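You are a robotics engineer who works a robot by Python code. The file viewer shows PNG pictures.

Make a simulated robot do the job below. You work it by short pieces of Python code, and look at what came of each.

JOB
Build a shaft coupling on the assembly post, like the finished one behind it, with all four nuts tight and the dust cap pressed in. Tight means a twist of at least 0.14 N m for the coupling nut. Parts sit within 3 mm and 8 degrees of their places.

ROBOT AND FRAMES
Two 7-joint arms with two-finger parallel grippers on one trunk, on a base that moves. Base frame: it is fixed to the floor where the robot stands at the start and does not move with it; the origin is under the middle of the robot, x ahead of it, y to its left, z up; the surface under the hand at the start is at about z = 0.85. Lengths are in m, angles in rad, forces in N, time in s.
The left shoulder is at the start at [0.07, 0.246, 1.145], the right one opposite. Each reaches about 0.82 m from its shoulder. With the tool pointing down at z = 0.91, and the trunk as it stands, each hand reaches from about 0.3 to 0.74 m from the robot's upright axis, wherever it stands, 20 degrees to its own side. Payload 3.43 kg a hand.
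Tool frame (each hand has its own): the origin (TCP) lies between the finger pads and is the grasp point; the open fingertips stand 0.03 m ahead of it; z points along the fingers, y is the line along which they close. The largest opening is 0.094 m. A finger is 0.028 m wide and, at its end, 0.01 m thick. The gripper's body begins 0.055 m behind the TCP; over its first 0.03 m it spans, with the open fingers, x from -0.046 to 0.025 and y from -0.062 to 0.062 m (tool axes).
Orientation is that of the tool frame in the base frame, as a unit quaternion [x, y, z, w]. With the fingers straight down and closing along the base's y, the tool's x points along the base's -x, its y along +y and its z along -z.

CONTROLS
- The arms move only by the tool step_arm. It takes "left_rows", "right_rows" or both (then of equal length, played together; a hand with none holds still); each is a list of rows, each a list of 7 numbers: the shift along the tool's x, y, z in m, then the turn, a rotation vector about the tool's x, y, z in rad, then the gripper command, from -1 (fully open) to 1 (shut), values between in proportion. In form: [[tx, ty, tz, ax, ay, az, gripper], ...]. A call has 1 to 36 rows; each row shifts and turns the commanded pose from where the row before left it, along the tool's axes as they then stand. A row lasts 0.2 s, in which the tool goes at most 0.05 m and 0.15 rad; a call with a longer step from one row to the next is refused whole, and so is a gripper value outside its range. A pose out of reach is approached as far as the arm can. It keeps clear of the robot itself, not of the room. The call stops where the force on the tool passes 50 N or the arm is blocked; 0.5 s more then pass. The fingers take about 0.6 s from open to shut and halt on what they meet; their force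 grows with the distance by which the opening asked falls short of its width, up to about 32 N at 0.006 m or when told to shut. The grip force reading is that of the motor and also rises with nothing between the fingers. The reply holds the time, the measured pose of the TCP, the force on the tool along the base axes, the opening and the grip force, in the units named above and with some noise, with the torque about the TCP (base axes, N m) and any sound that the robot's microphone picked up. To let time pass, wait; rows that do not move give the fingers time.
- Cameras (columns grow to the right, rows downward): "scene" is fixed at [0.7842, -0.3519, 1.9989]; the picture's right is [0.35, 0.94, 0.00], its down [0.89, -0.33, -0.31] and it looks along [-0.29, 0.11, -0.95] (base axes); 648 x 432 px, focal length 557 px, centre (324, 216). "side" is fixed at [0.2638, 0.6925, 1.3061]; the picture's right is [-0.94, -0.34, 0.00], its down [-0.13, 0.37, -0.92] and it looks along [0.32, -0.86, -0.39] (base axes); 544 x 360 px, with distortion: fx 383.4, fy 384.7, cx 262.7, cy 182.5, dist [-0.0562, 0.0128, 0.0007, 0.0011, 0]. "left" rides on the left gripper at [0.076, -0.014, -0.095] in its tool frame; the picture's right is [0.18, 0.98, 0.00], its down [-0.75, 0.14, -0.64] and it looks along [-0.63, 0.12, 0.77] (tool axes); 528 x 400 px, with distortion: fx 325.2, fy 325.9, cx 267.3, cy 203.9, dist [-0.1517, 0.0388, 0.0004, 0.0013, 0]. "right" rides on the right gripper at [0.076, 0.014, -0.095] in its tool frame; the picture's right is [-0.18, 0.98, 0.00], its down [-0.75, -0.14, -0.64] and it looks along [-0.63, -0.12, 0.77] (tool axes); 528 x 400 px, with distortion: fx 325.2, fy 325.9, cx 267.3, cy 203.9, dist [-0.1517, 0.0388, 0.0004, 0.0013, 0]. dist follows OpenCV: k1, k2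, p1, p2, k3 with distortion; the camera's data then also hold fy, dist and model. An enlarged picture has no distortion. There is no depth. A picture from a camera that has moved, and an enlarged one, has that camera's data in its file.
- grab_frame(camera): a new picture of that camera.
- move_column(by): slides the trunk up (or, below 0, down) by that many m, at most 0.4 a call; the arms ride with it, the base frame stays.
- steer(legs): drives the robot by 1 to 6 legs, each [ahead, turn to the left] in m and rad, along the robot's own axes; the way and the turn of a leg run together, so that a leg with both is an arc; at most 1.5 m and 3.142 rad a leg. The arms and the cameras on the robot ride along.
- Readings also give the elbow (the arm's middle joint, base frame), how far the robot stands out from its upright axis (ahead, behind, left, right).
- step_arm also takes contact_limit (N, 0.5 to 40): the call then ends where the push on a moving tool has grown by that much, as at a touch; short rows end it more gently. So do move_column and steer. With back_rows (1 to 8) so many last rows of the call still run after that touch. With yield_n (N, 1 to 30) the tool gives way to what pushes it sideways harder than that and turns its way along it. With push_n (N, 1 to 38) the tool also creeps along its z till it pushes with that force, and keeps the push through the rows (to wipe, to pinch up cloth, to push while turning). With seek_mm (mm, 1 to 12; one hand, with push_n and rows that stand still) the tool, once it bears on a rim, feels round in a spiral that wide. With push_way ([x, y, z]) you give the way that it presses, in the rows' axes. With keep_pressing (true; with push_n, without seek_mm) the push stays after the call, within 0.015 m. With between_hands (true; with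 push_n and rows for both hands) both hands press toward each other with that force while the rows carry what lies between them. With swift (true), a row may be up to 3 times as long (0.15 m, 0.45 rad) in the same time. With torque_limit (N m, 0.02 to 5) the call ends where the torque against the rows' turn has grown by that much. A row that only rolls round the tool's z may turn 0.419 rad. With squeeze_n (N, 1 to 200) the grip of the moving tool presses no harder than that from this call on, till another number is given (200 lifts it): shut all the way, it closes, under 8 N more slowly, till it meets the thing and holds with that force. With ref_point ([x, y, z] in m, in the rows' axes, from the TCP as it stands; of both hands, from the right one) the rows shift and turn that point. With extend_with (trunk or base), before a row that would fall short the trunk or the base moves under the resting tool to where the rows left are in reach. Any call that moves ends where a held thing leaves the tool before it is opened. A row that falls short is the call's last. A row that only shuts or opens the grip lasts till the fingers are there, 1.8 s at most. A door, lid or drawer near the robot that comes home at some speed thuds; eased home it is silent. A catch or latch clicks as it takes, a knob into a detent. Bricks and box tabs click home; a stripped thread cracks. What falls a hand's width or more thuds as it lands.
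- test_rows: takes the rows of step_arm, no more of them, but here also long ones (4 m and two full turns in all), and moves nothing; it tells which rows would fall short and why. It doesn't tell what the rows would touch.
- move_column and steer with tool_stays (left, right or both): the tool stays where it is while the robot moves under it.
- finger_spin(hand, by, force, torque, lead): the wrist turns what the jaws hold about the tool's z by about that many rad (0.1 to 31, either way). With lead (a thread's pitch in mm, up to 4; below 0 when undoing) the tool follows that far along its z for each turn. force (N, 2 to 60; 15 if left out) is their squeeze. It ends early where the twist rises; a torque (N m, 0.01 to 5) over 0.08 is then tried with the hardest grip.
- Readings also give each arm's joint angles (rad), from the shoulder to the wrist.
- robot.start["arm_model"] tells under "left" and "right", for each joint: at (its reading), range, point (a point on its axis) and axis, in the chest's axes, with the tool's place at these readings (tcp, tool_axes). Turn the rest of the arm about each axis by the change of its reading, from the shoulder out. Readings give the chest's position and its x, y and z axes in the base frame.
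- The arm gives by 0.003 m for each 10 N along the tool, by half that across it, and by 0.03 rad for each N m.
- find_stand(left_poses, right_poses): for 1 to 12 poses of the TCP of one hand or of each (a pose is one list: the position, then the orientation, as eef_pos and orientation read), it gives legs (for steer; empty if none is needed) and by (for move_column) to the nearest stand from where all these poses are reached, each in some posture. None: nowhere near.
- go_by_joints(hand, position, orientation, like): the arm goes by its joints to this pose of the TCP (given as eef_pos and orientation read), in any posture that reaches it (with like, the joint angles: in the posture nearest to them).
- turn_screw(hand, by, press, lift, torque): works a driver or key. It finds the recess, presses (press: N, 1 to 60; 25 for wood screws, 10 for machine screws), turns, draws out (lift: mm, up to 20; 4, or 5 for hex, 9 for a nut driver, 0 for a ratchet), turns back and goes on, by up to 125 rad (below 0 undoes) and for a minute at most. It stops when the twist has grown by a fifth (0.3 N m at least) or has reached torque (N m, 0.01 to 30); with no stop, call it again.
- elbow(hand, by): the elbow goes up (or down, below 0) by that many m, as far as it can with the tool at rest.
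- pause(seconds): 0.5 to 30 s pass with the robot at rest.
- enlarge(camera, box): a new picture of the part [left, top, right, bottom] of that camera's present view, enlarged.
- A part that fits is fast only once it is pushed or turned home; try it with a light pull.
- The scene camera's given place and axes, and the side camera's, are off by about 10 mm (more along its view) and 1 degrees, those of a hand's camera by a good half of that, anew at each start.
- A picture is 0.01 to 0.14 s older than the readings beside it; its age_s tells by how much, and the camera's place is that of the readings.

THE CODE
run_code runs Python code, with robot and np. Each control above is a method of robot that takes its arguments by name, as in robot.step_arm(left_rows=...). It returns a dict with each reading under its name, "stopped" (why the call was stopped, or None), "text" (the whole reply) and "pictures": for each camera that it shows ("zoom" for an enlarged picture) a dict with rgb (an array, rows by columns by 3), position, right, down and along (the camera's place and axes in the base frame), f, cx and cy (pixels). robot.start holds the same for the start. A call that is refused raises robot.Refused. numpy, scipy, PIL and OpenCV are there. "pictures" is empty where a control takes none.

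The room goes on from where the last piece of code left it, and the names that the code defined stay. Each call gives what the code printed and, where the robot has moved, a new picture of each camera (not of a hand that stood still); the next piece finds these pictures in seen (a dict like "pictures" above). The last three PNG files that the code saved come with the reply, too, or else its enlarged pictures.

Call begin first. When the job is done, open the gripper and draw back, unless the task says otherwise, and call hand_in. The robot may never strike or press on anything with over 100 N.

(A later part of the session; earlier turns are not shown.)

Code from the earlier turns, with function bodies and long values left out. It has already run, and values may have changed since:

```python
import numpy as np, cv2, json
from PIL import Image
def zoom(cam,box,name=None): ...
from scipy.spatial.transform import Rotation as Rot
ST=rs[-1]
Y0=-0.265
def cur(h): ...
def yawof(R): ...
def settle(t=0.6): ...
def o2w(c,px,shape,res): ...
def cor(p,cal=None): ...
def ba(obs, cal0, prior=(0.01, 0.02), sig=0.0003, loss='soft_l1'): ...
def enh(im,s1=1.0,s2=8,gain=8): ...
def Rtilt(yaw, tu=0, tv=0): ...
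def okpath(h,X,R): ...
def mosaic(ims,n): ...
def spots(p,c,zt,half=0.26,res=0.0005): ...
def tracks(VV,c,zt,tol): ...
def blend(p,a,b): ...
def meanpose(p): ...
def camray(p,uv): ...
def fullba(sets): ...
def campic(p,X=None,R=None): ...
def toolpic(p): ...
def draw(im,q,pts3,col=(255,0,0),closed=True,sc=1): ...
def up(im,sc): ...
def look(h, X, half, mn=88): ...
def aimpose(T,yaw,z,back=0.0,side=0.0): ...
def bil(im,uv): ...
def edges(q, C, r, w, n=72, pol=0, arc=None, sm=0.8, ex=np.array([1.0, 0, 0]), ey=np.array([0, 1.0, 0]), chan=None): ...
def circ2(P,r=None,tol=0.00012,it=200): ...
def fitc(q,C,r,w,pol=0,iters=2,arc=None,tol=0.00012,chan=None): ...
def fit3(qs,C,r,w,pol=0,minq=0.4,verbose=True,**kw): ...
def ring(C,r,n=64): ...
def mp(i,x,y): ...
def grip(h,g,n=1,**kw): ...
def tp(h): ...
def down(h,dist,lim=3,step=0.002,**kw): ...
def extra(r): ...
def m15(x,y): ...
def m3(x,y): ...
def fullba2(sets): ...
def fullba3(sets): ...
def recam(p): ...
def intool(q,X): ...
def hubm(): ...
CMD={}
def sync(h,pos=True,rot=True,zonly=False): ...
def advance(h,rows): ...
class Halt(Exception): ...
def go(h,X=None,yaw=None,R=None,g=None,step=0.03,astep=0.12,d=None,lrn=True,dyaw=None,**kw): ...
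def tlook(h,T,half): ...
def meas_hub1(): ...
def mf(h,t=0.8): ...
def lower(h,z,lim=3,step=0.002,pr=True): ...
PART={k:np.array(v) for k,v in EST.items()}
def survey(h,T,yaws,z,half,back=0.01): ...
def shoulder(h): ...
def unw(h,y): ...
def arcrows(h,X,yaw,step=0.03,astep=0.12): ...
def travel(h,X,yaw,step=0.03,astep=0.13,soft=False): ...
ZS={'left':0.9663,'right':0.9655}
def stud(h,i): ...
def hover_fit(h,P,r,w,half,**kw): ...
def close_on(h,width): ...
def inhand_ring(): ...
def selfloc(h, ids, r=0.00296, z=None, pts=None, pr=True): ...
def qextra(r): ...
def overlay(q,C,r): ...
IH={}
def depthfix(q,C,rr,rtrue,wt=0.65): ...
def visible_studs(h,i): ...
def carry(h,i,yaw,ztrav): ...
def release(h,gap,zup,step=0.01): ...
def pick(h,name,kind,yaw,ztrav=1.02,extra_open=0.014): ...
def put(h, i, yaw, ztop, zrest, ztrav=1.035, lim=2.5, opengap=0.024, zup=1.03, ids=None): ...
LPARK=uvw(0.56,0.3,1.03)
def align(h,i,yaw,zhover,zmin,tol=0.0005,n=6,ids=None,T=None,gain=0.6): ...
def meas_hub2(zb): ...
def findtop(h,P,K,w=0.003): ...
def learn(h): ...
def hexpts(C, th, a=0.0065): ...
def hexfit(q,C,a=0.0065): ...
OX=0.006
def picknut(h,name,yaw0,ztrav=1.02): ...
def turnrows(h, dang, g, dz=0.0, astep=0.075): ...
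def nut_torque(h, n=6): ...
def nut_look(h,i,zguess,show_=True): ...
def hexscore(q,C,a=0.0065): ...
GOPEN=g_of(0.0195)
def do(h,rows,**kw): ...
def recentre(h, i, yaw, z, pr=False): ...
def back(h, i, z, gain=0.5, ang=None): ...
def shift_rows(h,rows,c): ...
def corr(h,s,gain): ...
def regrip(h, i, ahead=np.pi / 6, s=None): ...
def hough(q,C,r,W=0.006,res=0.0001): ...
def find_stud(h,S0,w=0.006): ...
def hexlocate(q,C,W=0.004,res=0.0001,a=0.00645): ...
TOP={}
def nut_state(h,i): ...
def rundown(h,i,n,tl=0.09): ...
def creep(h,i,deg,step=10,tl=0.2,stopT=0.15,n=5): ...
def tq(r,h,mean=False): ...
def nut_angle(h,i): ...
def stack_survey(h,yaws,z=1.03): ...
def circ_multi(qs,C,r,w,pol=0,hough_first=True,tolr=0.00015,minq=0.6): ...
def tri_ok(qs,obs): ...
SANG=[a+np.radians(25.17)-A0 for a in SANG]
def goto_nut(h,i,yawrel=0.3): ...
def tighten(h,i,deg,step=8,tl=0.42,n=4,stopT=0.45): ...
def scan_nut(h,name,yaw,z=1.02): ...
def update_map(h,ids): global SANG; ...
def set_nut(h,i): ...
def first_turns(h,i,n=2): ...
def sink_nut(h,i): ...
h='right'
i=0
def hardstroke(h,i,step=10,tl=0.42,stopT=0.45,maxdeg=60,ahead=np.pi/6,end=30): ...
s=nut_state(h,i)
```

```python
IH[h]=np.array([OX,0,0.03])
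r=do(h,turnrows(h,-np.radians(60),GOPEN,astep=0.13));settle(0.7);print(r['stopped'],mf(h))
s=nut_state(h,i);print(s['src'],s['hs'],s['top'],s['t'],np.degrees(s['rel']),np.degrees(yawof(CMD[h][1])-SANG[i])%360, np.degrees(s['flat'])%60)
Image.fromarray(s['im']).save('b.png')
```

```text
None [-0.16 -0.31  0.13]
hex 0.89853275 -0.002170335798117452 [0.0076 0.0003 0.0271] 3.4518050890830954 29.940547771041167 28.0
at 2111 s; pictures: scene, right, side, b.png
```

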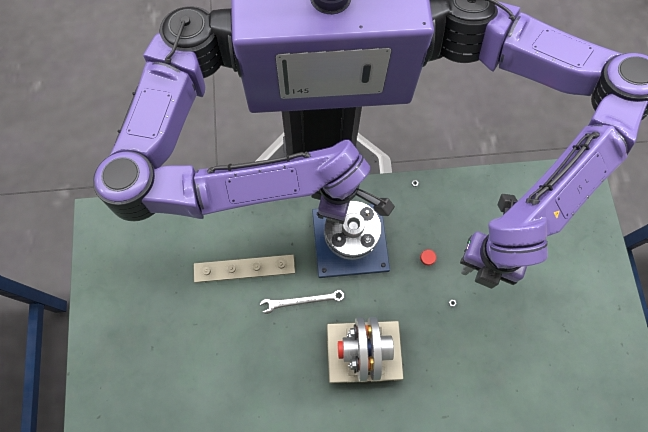

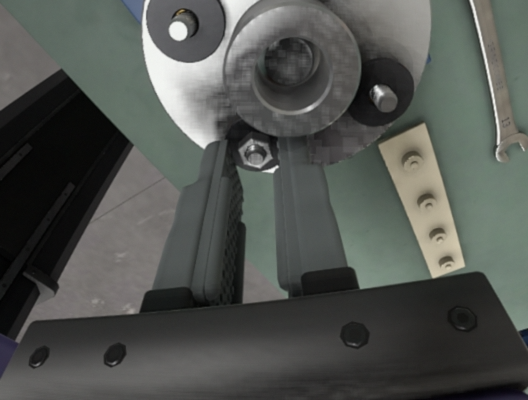

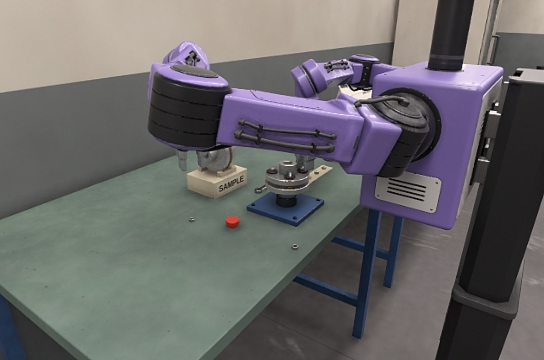

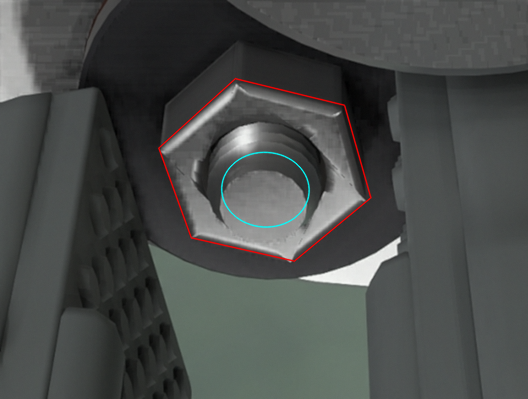

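```python
TOP[0]=-0.0045
out,r=hardstroke(h,i,ahead=np.radians(32))
```

```text
top -4.5 stud rel -2.0 [ 6.2 -0.6 27.9]
room 63.4 gap 0.0124
   hand 10.0 nut 20.0 lag 1.8 [-0.1  2.6  0.2] first 0.24 rest 0.119 0.0124 []
   hand 19.7 nut 13.0 lag 4.6 [-0.9  0.6  0.2] first 0.17 rest 0.099 0.0125 []
   hand 30.0 nut 11.0 lag 12.9 [-0.5  0.3  0.3] first 0.25 rest 0.097 0.013 []
   hand 40.0 nut 5.4 lag 17.1 [-0.5  0.6  0.1] first 0.2 rest 0.093 0.0134 []
at 2132 s; pictures: scene, right, side, 3539_zoom.png, 3546_zoom.png, 3553_zoom.png
```

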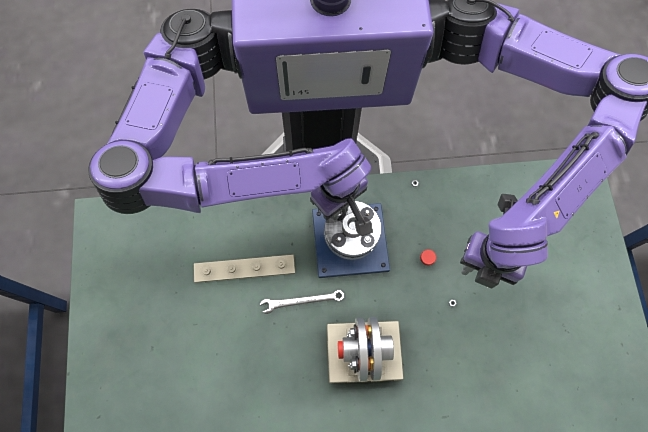

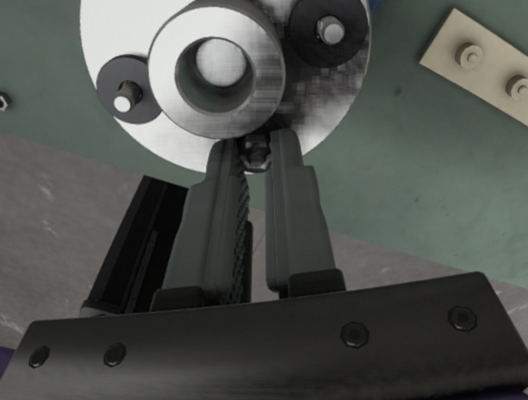

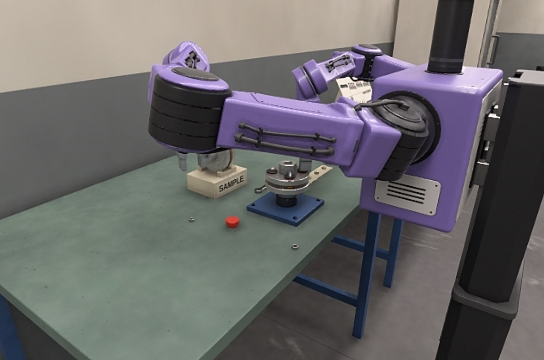

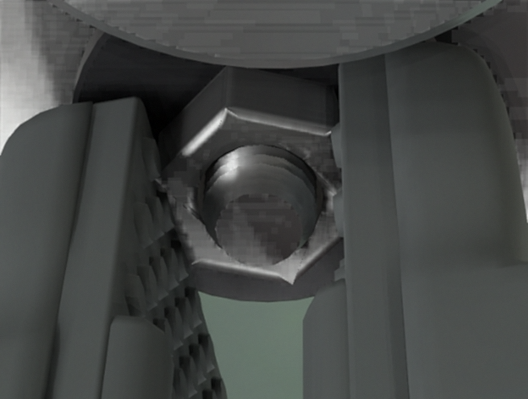

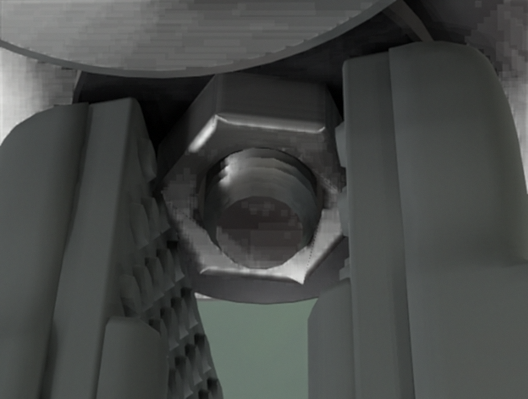

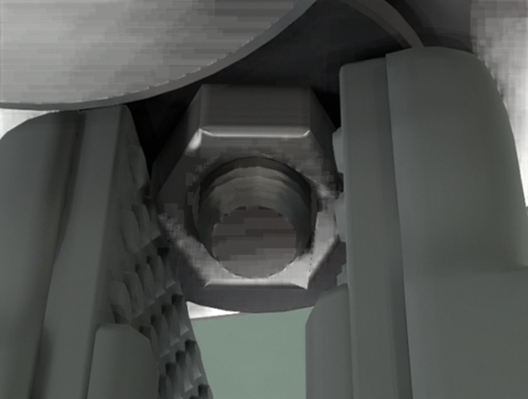

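```python
grip(h,GOPEN);settle(0.5)
r=do(h,turnrows(h,-np.radians(25),GOPEN,astep=0.13));settle(0.7)
s=nut_state(h,i);print(s['src'],s['hs'],s['top'],s['t'],np.degrees(s['rel']),np.degrees(s['flat'])%60)
go(h,[None,None,1.02],lrn=False)
zoom('side',[255,150,320,200],'b.png')
```

```text
stud 0.9542442 -0.0044999999999999485 [ 0.0067 -0.0008  0.0287] -6.766416951039875 6.000000000000001
at 2136 s; pictures: scene, right, side, b.png
```

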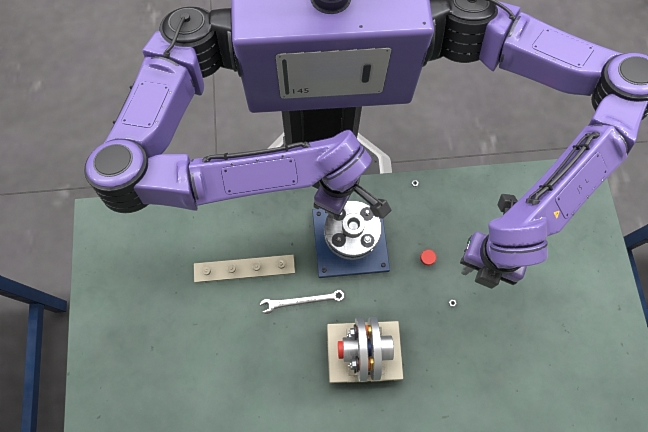

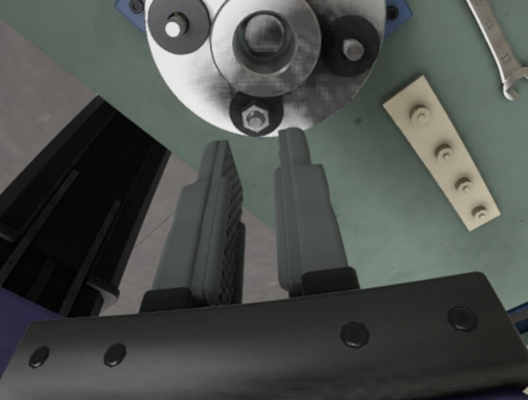

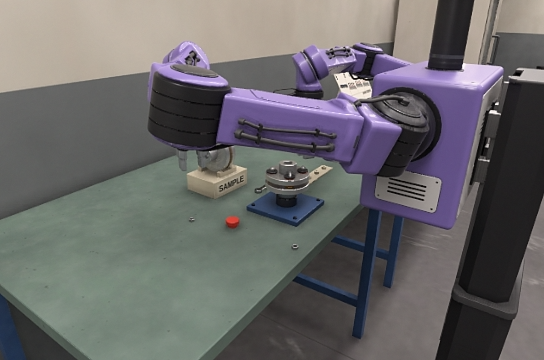

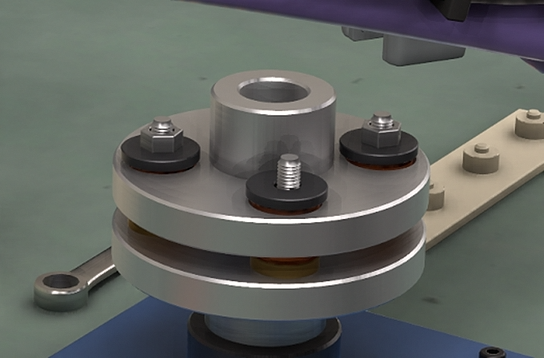

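```python
for k,(b) in enumerate([[262,158,286,174],[290,158,314,174]]):
    pass
r=robot.enlarge(camera='side',box=[244,140,334,200]);p=r['pictures']['zoom'];im=p['rgb'];print(im.shape,p['f'],p['cx'],p['cy'])
big=cv2.resize(im,None,fx=2.5,fy=2.5,interpolation=cv2.INTER_CUBIC)
Image.fromarray(big).save('b.png')
```

```text
(358, 544, 3) 2295.1 114.0 253.9
at 2136 s; pictures: b.png
```

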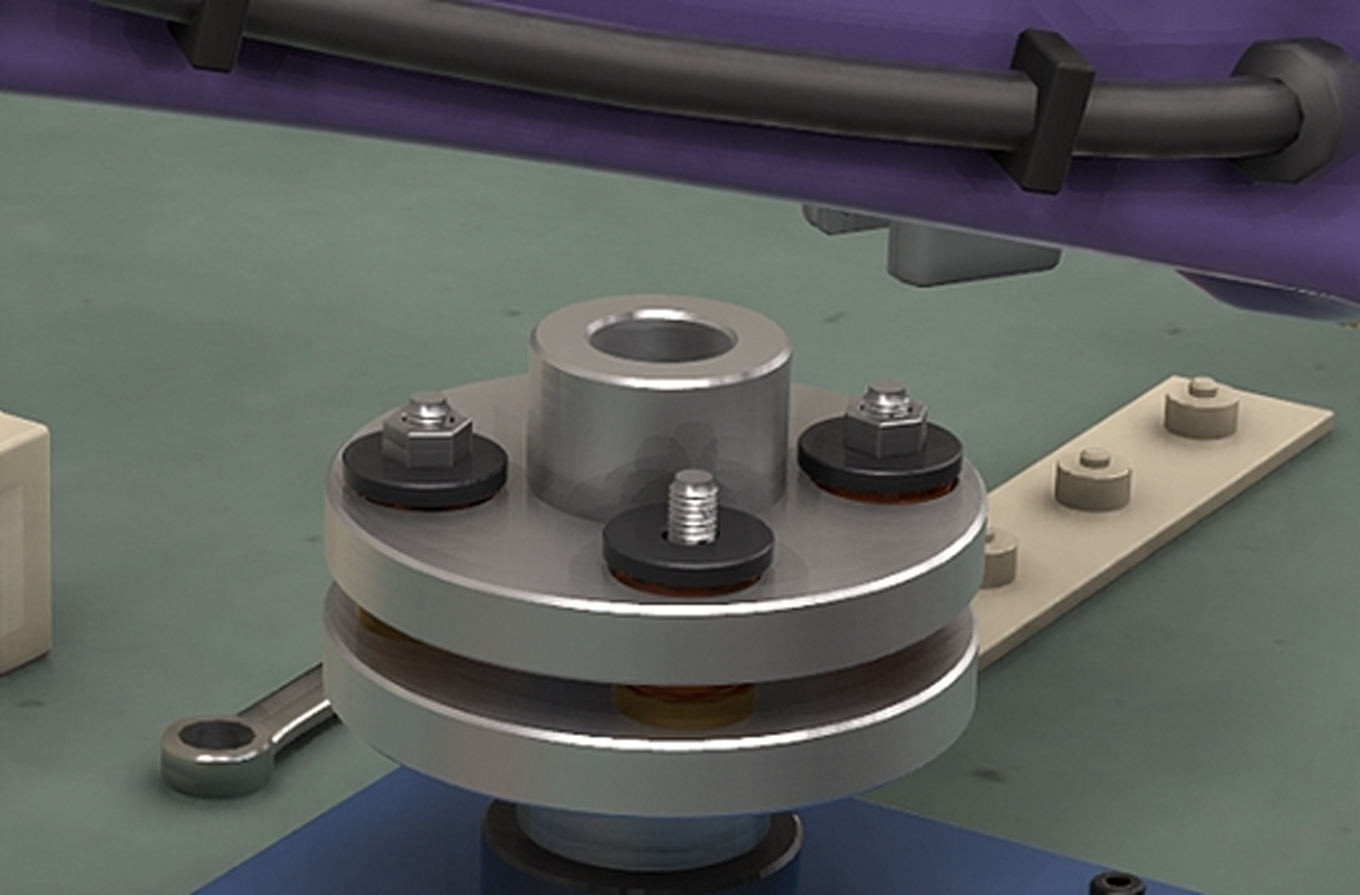

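```python
travel('left',LPARK,Y0-0.5)
h='right'
print(PART['n2'],CMD[h][0],np.degrees(yawof(CMD[h][1])))
for yw in [Y0+0.5,Y0+1.0,Y0+1.57,Y0+2.0,Y0+2.6]:
    rows=arcrows(h,[PART['n2'][0],PART['n2'][1],1.02],yw,0.05,0.15)
    rows=rows+[[0,0,0.035,0,0,0,0]]*4
    print(round(np.degrees(yw)),len(rows),robot.test_rows(right_rows=rows)['text'][:200])
```

```text
[ 0.433  -0.0089  0.855 ] [ 0.4649 -0.213   1.02  ] -137.0474670127496
13 29 every row is in reach
42 26 every row is in reach
75 22 every row is in reach
99 19 every row is in reach
134 15 every row is in reach
at 2138 s; pictures: scene, left, side
```

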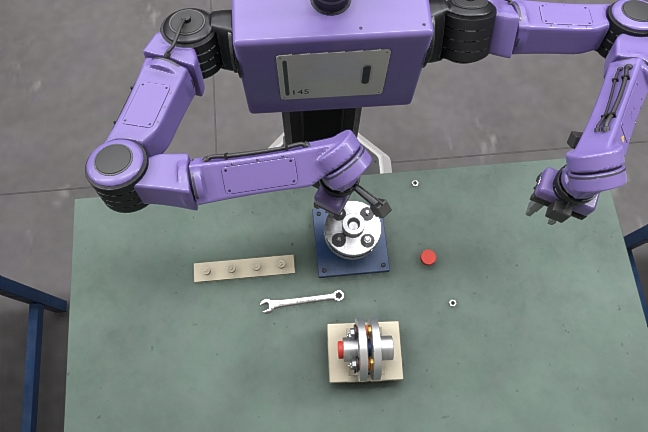

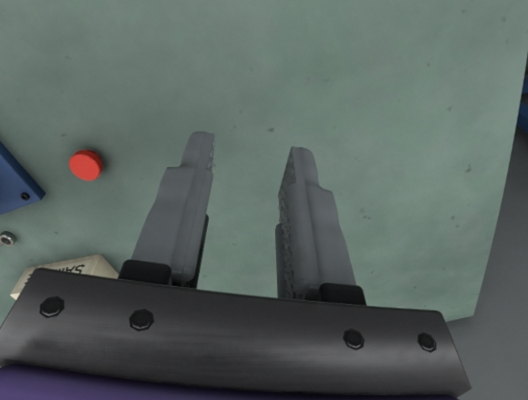

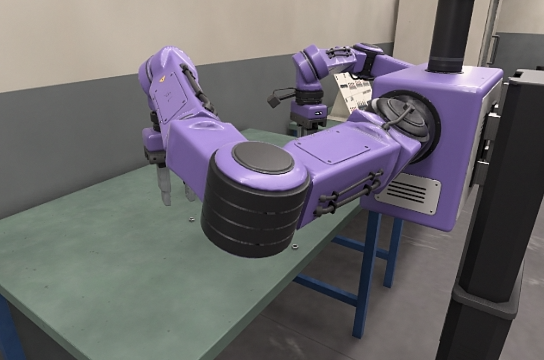

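```python
picknut('right','n2',np.radians(165))
```

```text
hover [ 0.4323 -0.0095  0.8558] 4.36 0.72 flat 47.0 1.76
off mm [-0.6705  1.4433 38.5708]
lower right STOP  [] X [ 0.4271 -0.0052  0.8784] dCMD [0.2 0.6 0. ] F [-0.24 -0.18  0.7 ] T [-0.01, 0.0, 0.03] gap 0.0244
F [ 0.23  0.06 -0.3 ]
before close [ 6.7029 -0.4043 24.1084] 4.348 0.76 flat 30.5
closed 0.0129 6.2 []
in hand [ 6.6529  0.0321 23.8211] 4.384 0.75 0.0129
IH [ 6.6529  0.0321 29.6211]
at 2156 s; pictures: scene, right, side, a.png
```

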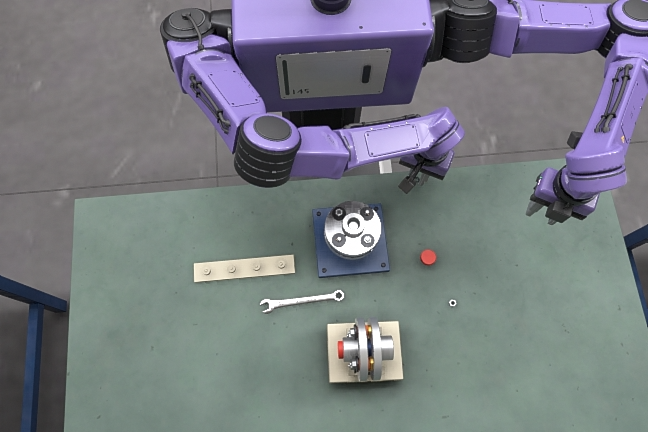

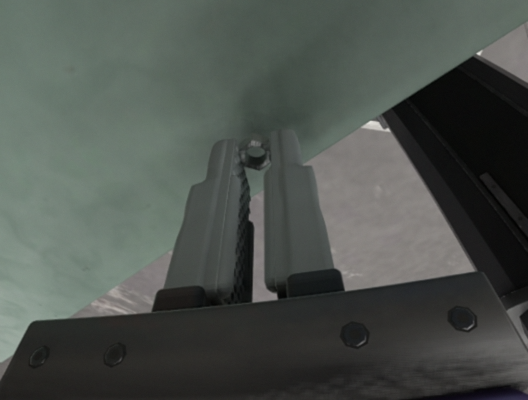

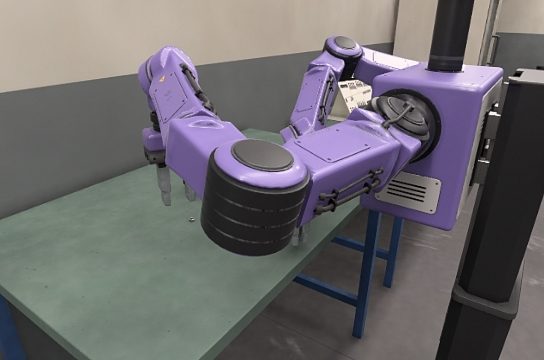

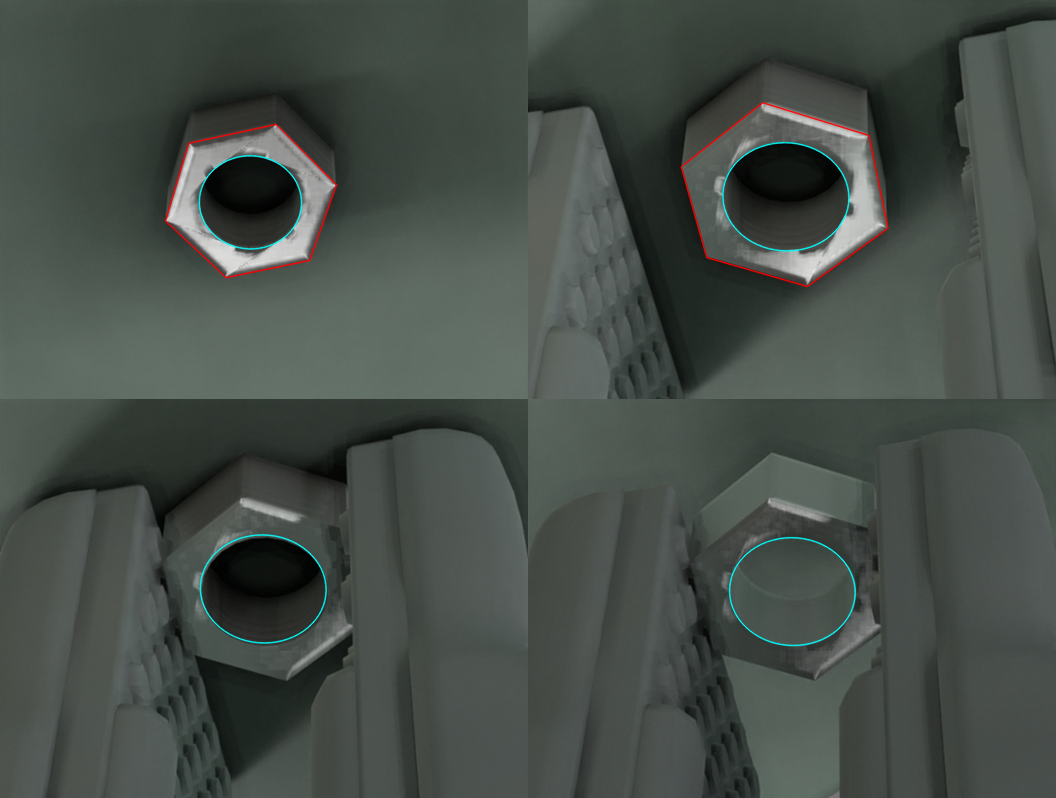

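```python
h='right';i=3
try: set_nut(h,i)
except Halt as e: print('HALT',e)
```

```text
map turned by -0.15 now 24.47 [3, 0, 2]
  selfloc n 1 true-CMD [-0.12 -0.17  0.29] true-read [-0.08 -0.68 -0.21] tilt [-0.002   0.0004]
  err mm [-0.14 -0.09  6.43]
lower right STOP  [] X [ 0.484  -0.1518  0.9906] dCMD [-0.   0.6  0. ] F [-0.4  -0.28  0.08] T [-0.02, 0.01, 0.0] gap 0.0129
nut bottom below stud top mm 4.9
at 2171 s; pictures: scene, right, side, b.png
```

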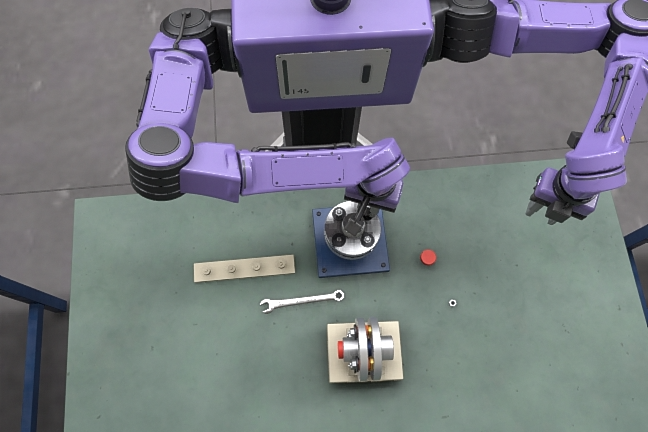

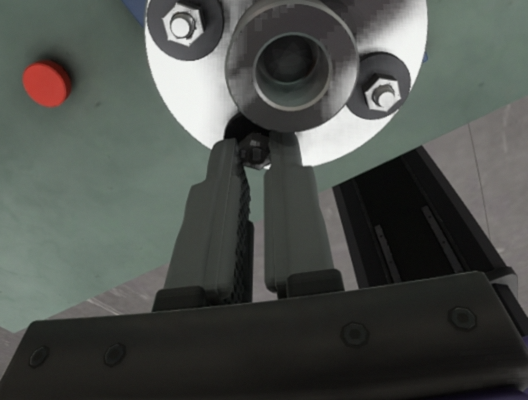

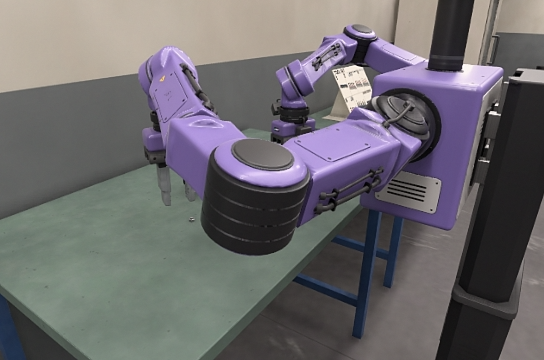

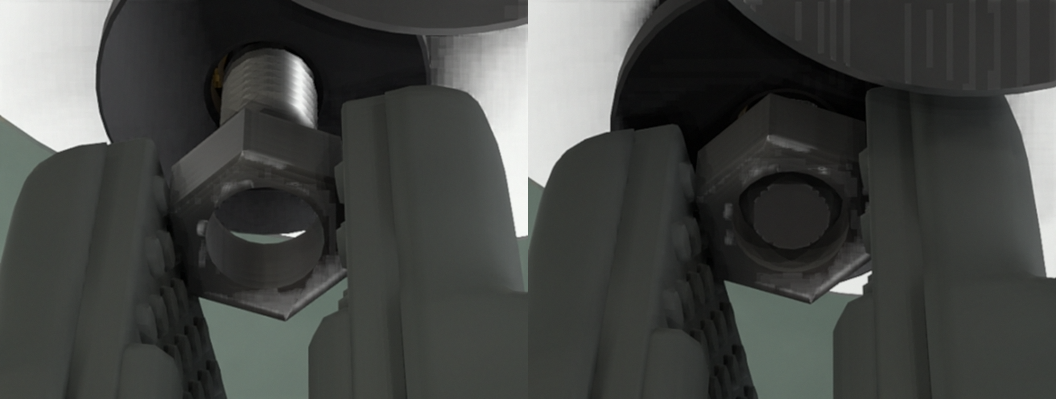

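```python
def nut_state(h,i):
    X,R=tp(h);S0=X+R.apply([OX,0,0.022]);S0[2]=ZS[h]
    CMD[h][0]=np.r_[X[:2],0.5*(X[2]+CMD[h][0][2])]
    dr=(CMD[h][1].inv()*R).as_rotvec();CMD[h][1]=CMD[h][1]*Rot.from_rotvec(dr*(0.2 if np.linalg.norm(dr)<0.015 else 1))
    q,Cs,rs,qs=find_stud(h,S0,0.005)
    ok=qs>0.7 and abs(rs-0.00296)<0.0001
    Ch,th,hs=hexlocate(q,S0+[0,0,TOP[i]])
    if ok and np.linalg.norm((Ch-Cs)[:2])<0.0012:
        best=None
        for z in np.arange(S0[2]+TOP[i]-0.001,S0[2]+TOP[i]+0.00101,0.0001):
            s=hexscore(q,[Cs[0],Cs[1],z])
            if best is None or s[0]>best[0]: best=(s[0],s[1],z)
        top=best[2]-S0[2];th=best[1];src='stud'
        if best[0]>0.8*hs: TOP[i]=0.5*(TOP[i]+top)
    else:
        Cs=np.r_[Ch[:2],S0[2]];top=TOP[i];ok=hs>0.25;src='hex'
    im=overlay(q,Cs,0.00296);draw(im,q,hexpts([Cs[0],Cs[1],S0[2]+top],th))
    Ct=intool(q,Cs+[0,0,top-0.003])
    rel=(th-(yawof(q['TR'])+np.pi/2)+np.pi/6)%(np.pi/3)-np.pi/6
    return dict(ok=ok,C=Cs,t=Ct,top=top,flat=th,rel=rel,im=im,z=q['TX'][2],R=q['TR'],src=src,hs=hs)
first_turns(h,i,n=1)
s=nut_state(h,i);print(s['ok'],s['src'],s['hs'],s['top'],s['t'],np.degrees(s['rel']));Image.fromarray(s['im']).save('b.png')
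```

```text
F [-0.47  -0.735  2.725] T 0.018 []
True stud 0.88423705 0.0008999999999999009 [0.0078 0.0001 0.025 ] -0.3285636634767121
at 2178 s; pictures: scene, right, side, b.png
```

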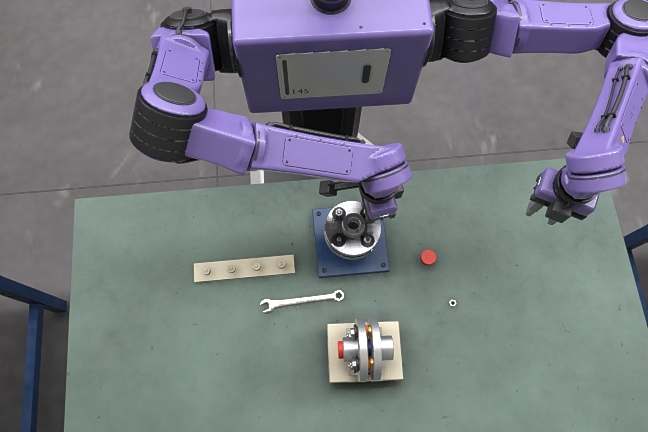

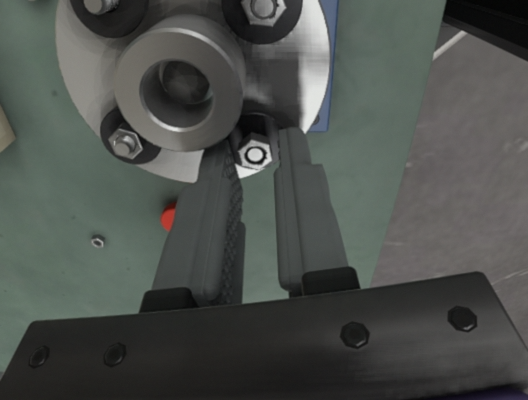

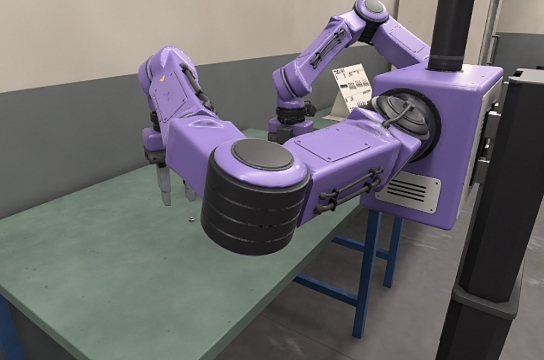

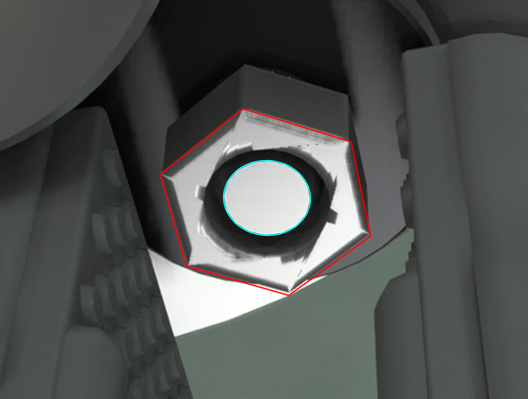

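```python
s=regrip(h,i);print('top',round(s['top']*1000,1),s['src'],round(s['hs'],2),(s['t']*1000).round(1),round(np.degrees(s['rel'])))
Image.fromarray(s['im']).save('b.png')
grip(h,1.0,n=2,squeeze_n=12)
r=do(h,[[0]*6+[1.0]]*2+turnrows(h,np.pi/3,1.0),push_n=3,torque_limit=0.15)
F,T=nut_torque(h,2);sync(h,rot=bool(r['stopped']));CMD[h][0][2]-=0.0003*F[2];print('F',F,'T',round(T,3),qextra(r));TOP[i]-=0.0002
grip(h,GOPEN);settle(0.5)
r=rundown(h,i,4)
```

```text
top 0.5 stud 0.75 [ 6.5 -0.3 24.9] 0
F [ 0.335 -0.46   3.82 ] T 0.003 []
0 stud 0.77 top 0.6 t [6.1 0.5] rel -2 gap 0.0126 0.0125 turned 60 F [ 1.  -0.4  0.7] T -0.026 q2 0.07 
1 stud 0.82 top 0.5 t [6.5 0.3] rel 0 gap 0.0127 0.0126 turned 60 F [ 0.1 -0.9  0.7] T 0.029 q2 0.073 
2 stud 0.81 top 0.3 t [6.8 0.4] rel 0 gap 0.013 0.0129 turned 60 F [-0.7  0.  -0. ] T -0.005 q2 0.073 
3 stud 0.8 top -0.5 t [ 5.9 -0.3] rel 0 gap 0.0127 0.0126 turned 60 F [ 2.3 -1.6  0.1] T 0.005 q2 0.075
at 2225 s; pictures: scene, side, b.png, a.png
```

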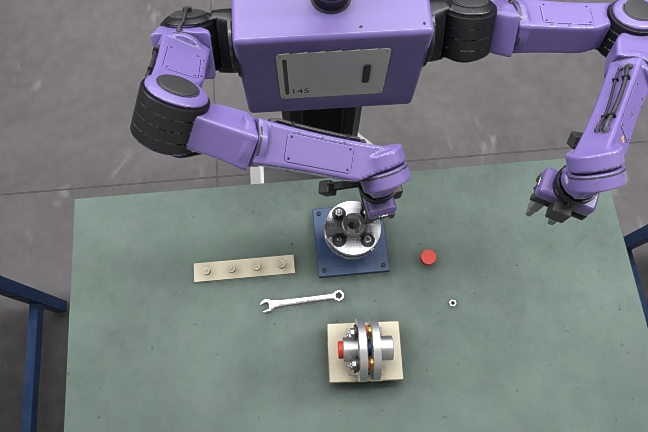

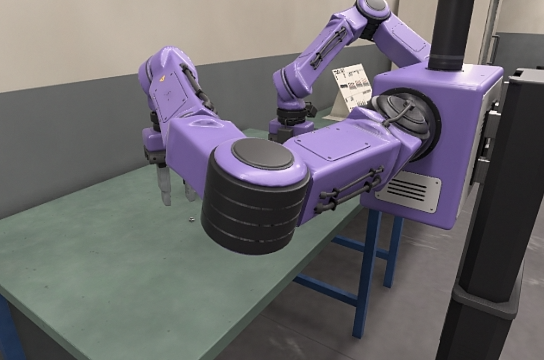

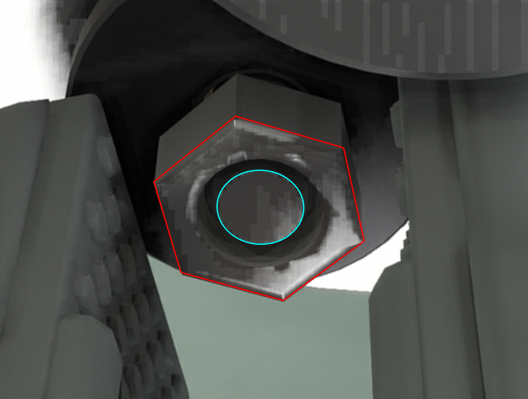

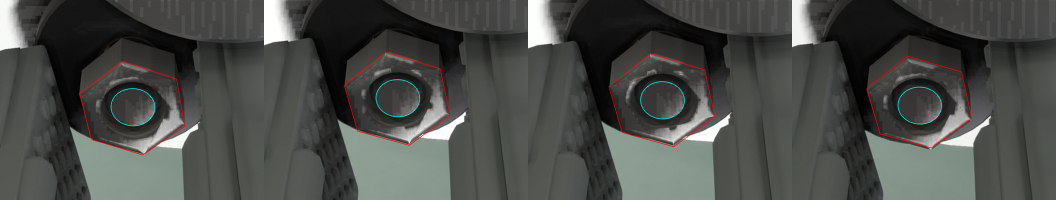

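```python
try: r=rundown(h,i,8)
except Halt as e: print('HALT',e)
print(TOP)
```

```text
0 stud 0.88 top -0.7 t [ 6.  -0.1] rel 0 gap 0.0125 0.0125 turned 60 F [ 1.7 -1.2 -0.2] T 0.009 q2 0.08 
1 stud 0.8 top -1.0 t [ 5.5 -0.6] rel -2 gap 0.0124 0.0124 turned 60 F [1.  2.1 0.2] T 0.005 q2 0.089 
2 stud 0.85 top -1.2 t [6.1 0.4] rel 0 gap 0.0128 0.0127 turned 60 F [-1.1 -3.   0.3] T 0.015 q2 0.079 
3 stud 0.8 top -1.5 t [5.8 0.1] rel 0 gap 0.0125 0.0125 turned 60 F [ 0.7 -0.5  0.1] T 0.001 q2 0.086 
4 stud 0.86 top -1.6 t [ 6.9 -0. ] rel 0 gap 0.0126 0.0125 turned 60 F [-0.5 -0.9 -1.7] T 0.008 q2 0.079 
5 stud 0.79 top -1.8 t [6.7 0.3] rel -2 gap 0.0127 0.0126 turned 60 F [-0.3 -2.7  0.1] T -0.014 q2 0.089 
6 stud 0.84 top -2.0 t [ 6.5 -0.2] rel 0 gap 0.0128 0.0127 turned 60 F [ 0.7 -0.7  0.5] T 0.015 q2 0.087 
7 stud 0.92 top -2.2 t [5.8 0.3] rel -2 gap 0.0129 0.0128 turned 7 F [-2.3  0.4  0.2] T 0.014 q2 0.082 
{2: np.float64(-0.003925000000000013), 0: np.float64(-0.004499999999999955), 3: np.float64(-0.00226582738479898)}
at 2301 s; pictures: scene, side, a.png
```

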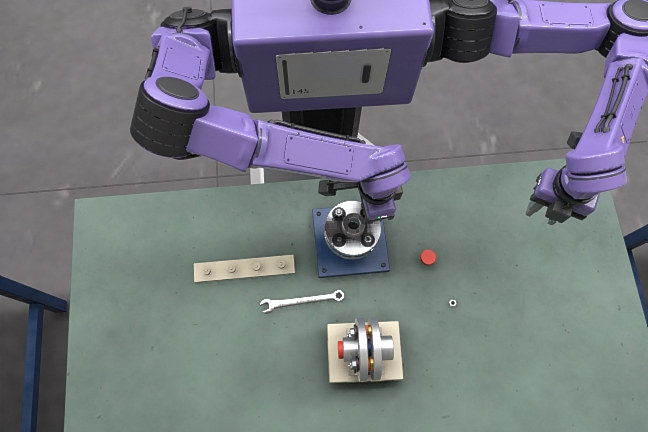

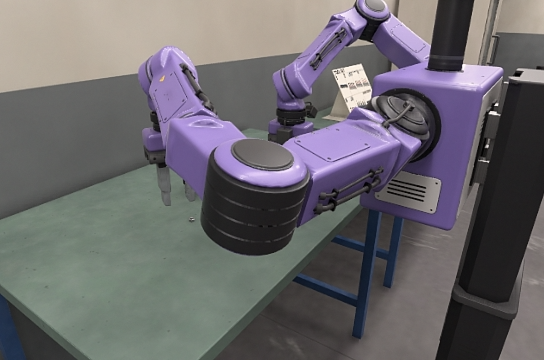

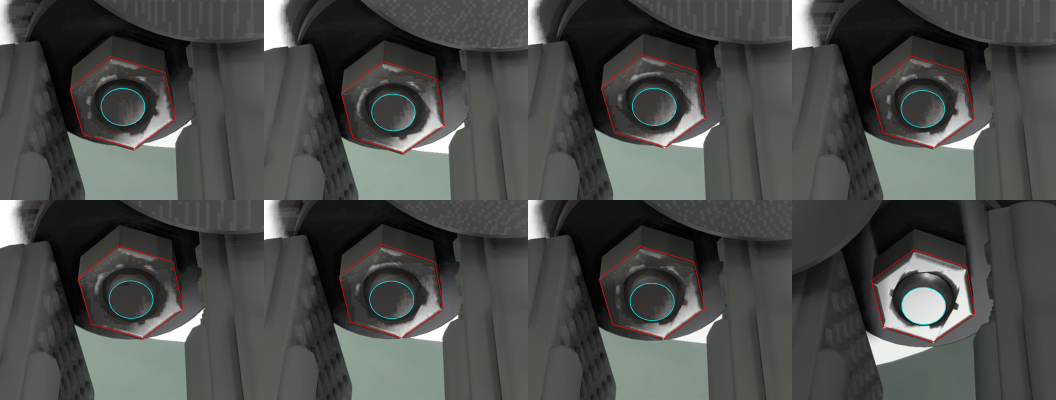

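```python
try: r=rundown(h,i,11)
except Halt as e: print('HALT',e)
print(TOP)
```

```text
0 stud 0.89 top -2.3 t [ 6.5 -0.4] rel 0 gap 0.0124 0.0123 turned 59 F [-1.8  0.3 -0.2] T -0.013 q2 0.082 
1 stud 0.88 top -2.5 t [ 6.3 -0.4] rel -2 gap 0.0129 0.0128 turned 60 F [-0.4 -0.5 -0.2] T 0.027 q2 0.08 
2 stud 0.92 top -2.8 t [6.4 0.7] rel 0 gap 0.013 0.0129 turned 60 F [-0.4 -1.1 -1.7] T 0.027 q2 0.084 
3 stud 0.84 top -2.8 t [ 4.9 -0.5] rel 0 gap 0.0127 0.0126 turned 60 F [-0.2 -0.4 -0. ] T 0.001 q2 0.084 
4 stud 0.86 top -3.0 t [ 5.9 -0. ] rel 0 gap 0.0127 0.0126 turned 60 F [ 1.9 -1.6  0. ] T -0.007 q2 0.084 
5 stud 0.9 top -3.3 t [ 6.7 -0.4] rel 0 gap 0.0127 0.0126 turned 60 F [-0.5 -0.9 -2.9] T 0.008 q2 0.087 
6 stud 0.84 top -3.5 t [ 6.2 -0.2] rel -2 gap 0.0129 0.0128 turned 60 F [ 0.2 -0.2  0. ] T -0.016 q2 0.087 
7 stud 0.89 top -3.7 t [ 5.3 -0.2] rel 0 gap 0.0126 0.0125 turned 60 F [ 2.4 -1.1  0.8] T 0.017 q2 0.091 
8 stud 0.89 top -3.9 t [ 6.4 -0.5] rel 0 gap 0.0124 0.0124 turned 60 F [-0.7  0.1 -0.2] T -0.006 q2 0.093 
9 stud 0.89 top -4.1 t [ 6.8 -0.4] rel -2 gap 0.0124 0.0124 turned 60 F [ 0.2 -0.4  0.1] T 0.023 q2 0.093 
10 stud 0.92 top -4.2 t [ 6.3 -0.2] rel 0 gap 0.0124 0.0123 turned 7 F [ 0.6 -0.3  0.5] T 0.021 q2 0.08 
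{2: np.float64(-0.003925000000000013), 0: np.float64(-0.004499999999999955), 3: np.float64(-0.004270340098170511)}
at 2412 s; pictures: scene, side, a.png
```

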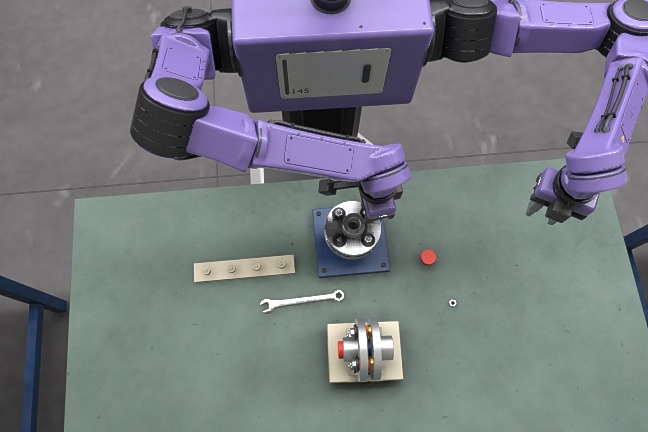

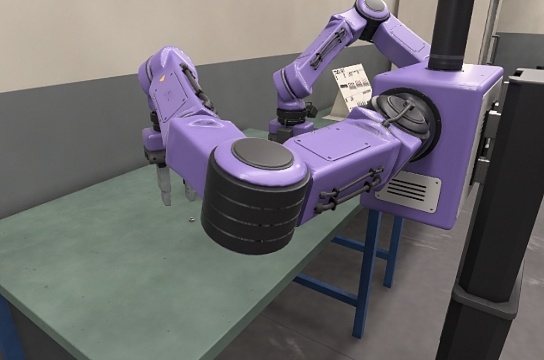

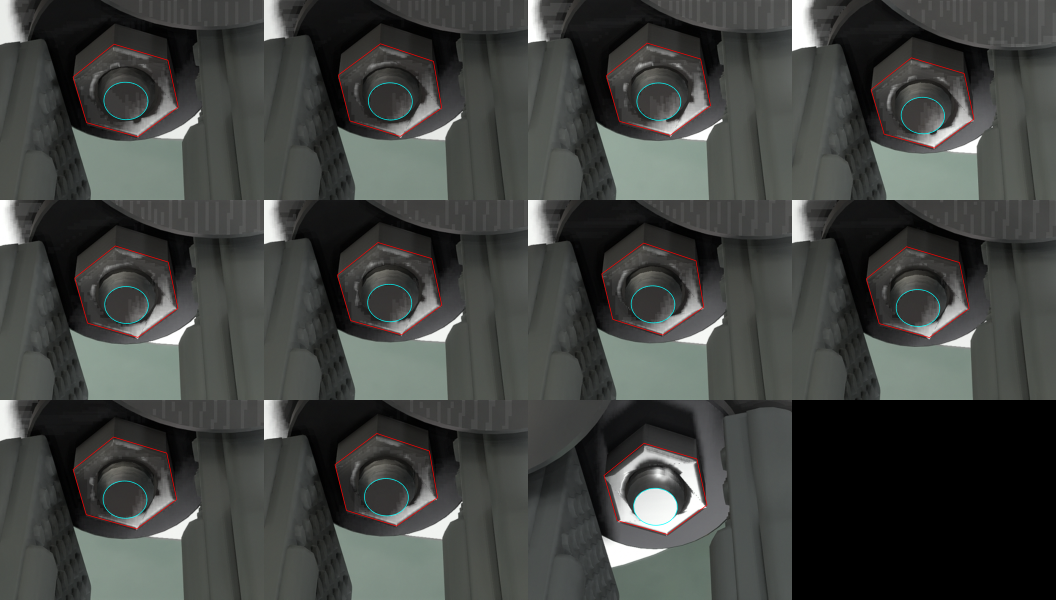

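```python
out,r=hardstroke(h,i,ahead=np.radians(31))
```

```text
top -4.32 stud rel -0.0 [ 6.5 -0.5 28.4]
room 59.6 gap 0.0122
   hand 10.2 nut 48.8 lag 4.9 [-0.1  0.2  0.3] first 0.11 rest 0.019 0.0122 []
   hand 20.2 nut 34.1 lag 0.1 [1.4 2.2 0.4] first 0.07 rest 0.022 0.0122 []
   hand 30.0 nut 24.8 lag 0.7 [ 0.2 -0.4  0.4] first 0.1 rest 0.02 0.0122 []
   hand 40.1 nut 17.7 lag 3.7 [ 0.3 -0.2  0.2] first 0.12 rest 0.044 0.0122 []
   hand 50.1 nut 5.0 lag 1.0 [1.8 0.1 0. ] first 0.07 rest 0.048 0.0122 []
   hand 59.7 nut 54.6 lag 0.2 [ 2.7 -1.6  0.2] first 0.16 rest 0.054 0.0122 []
at 2439 s; pictures: scene, right, side, 3986_zoom.png, 3993_zoom.png, 4000_zoom.png
```

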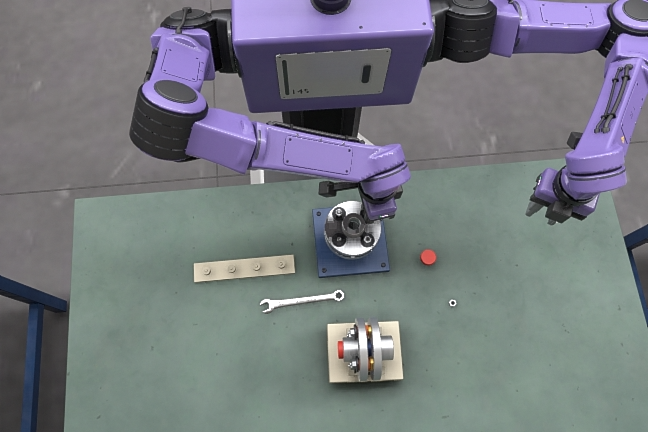

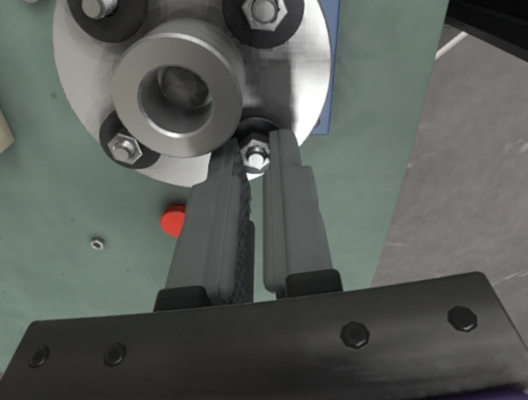

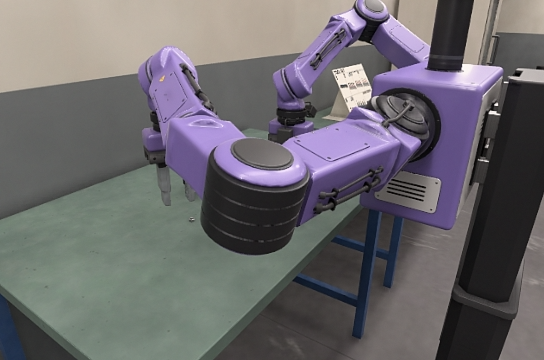

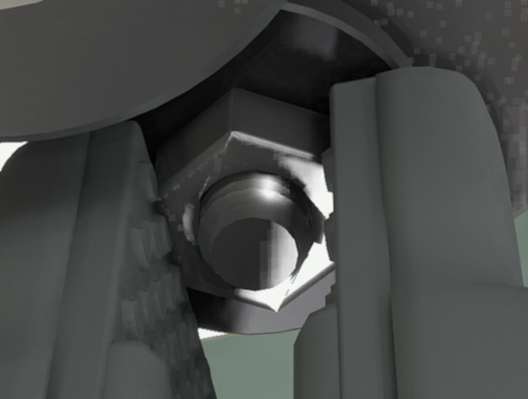

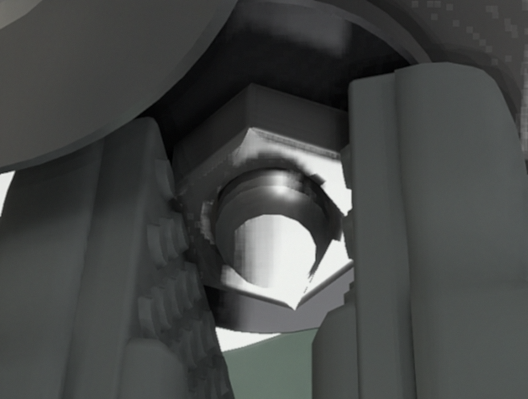

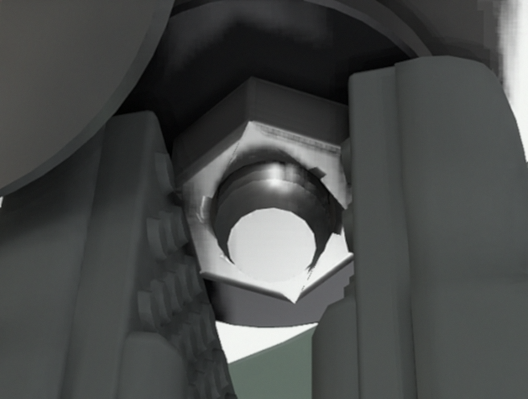

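```python
out,r=hardstroke(h,i,ahead=np.radians(32))
```

```text
top -4.42 stud rel 0.1 [ 6.1  0.6 28.1]
room 59.6 gap 0.0121
   hand 9.8 nut 44.9 lag 0.7 [0.3 0.2 0.3] first 0.12 rest 0.038 0.0121 []
   hand 19.9 nut 34.6 lag 0.6 [-0.5 -3.1  0.2] first 0.15 rest 0.038 0.0121 []
   hand 30.2 nut 26.5 lag 2.7 [-1.3 -2.3  0. ] first 0.2 rest 0.083 0.0122 []
   hand 40.1 nut 19.9 lag 6.0 [-1.5 -2.9  0. ] first 0.24 rest 0.088 0.0123 []
   hand 50.0 nut 8.5 lag 4.5 [-1.  -2.6  0.2] first 0.16 rest 0.092 0.0123 []
   hand 59.5 nut 58.1 lag 3.7 [-1.6 -1.2 -0. ] first 0.22 rest 0.144 0.0124 []
at 2468 s; pictures: scene, side, 4039_zoom.png, 4046_zoom.png, 4053_zoom.png
```

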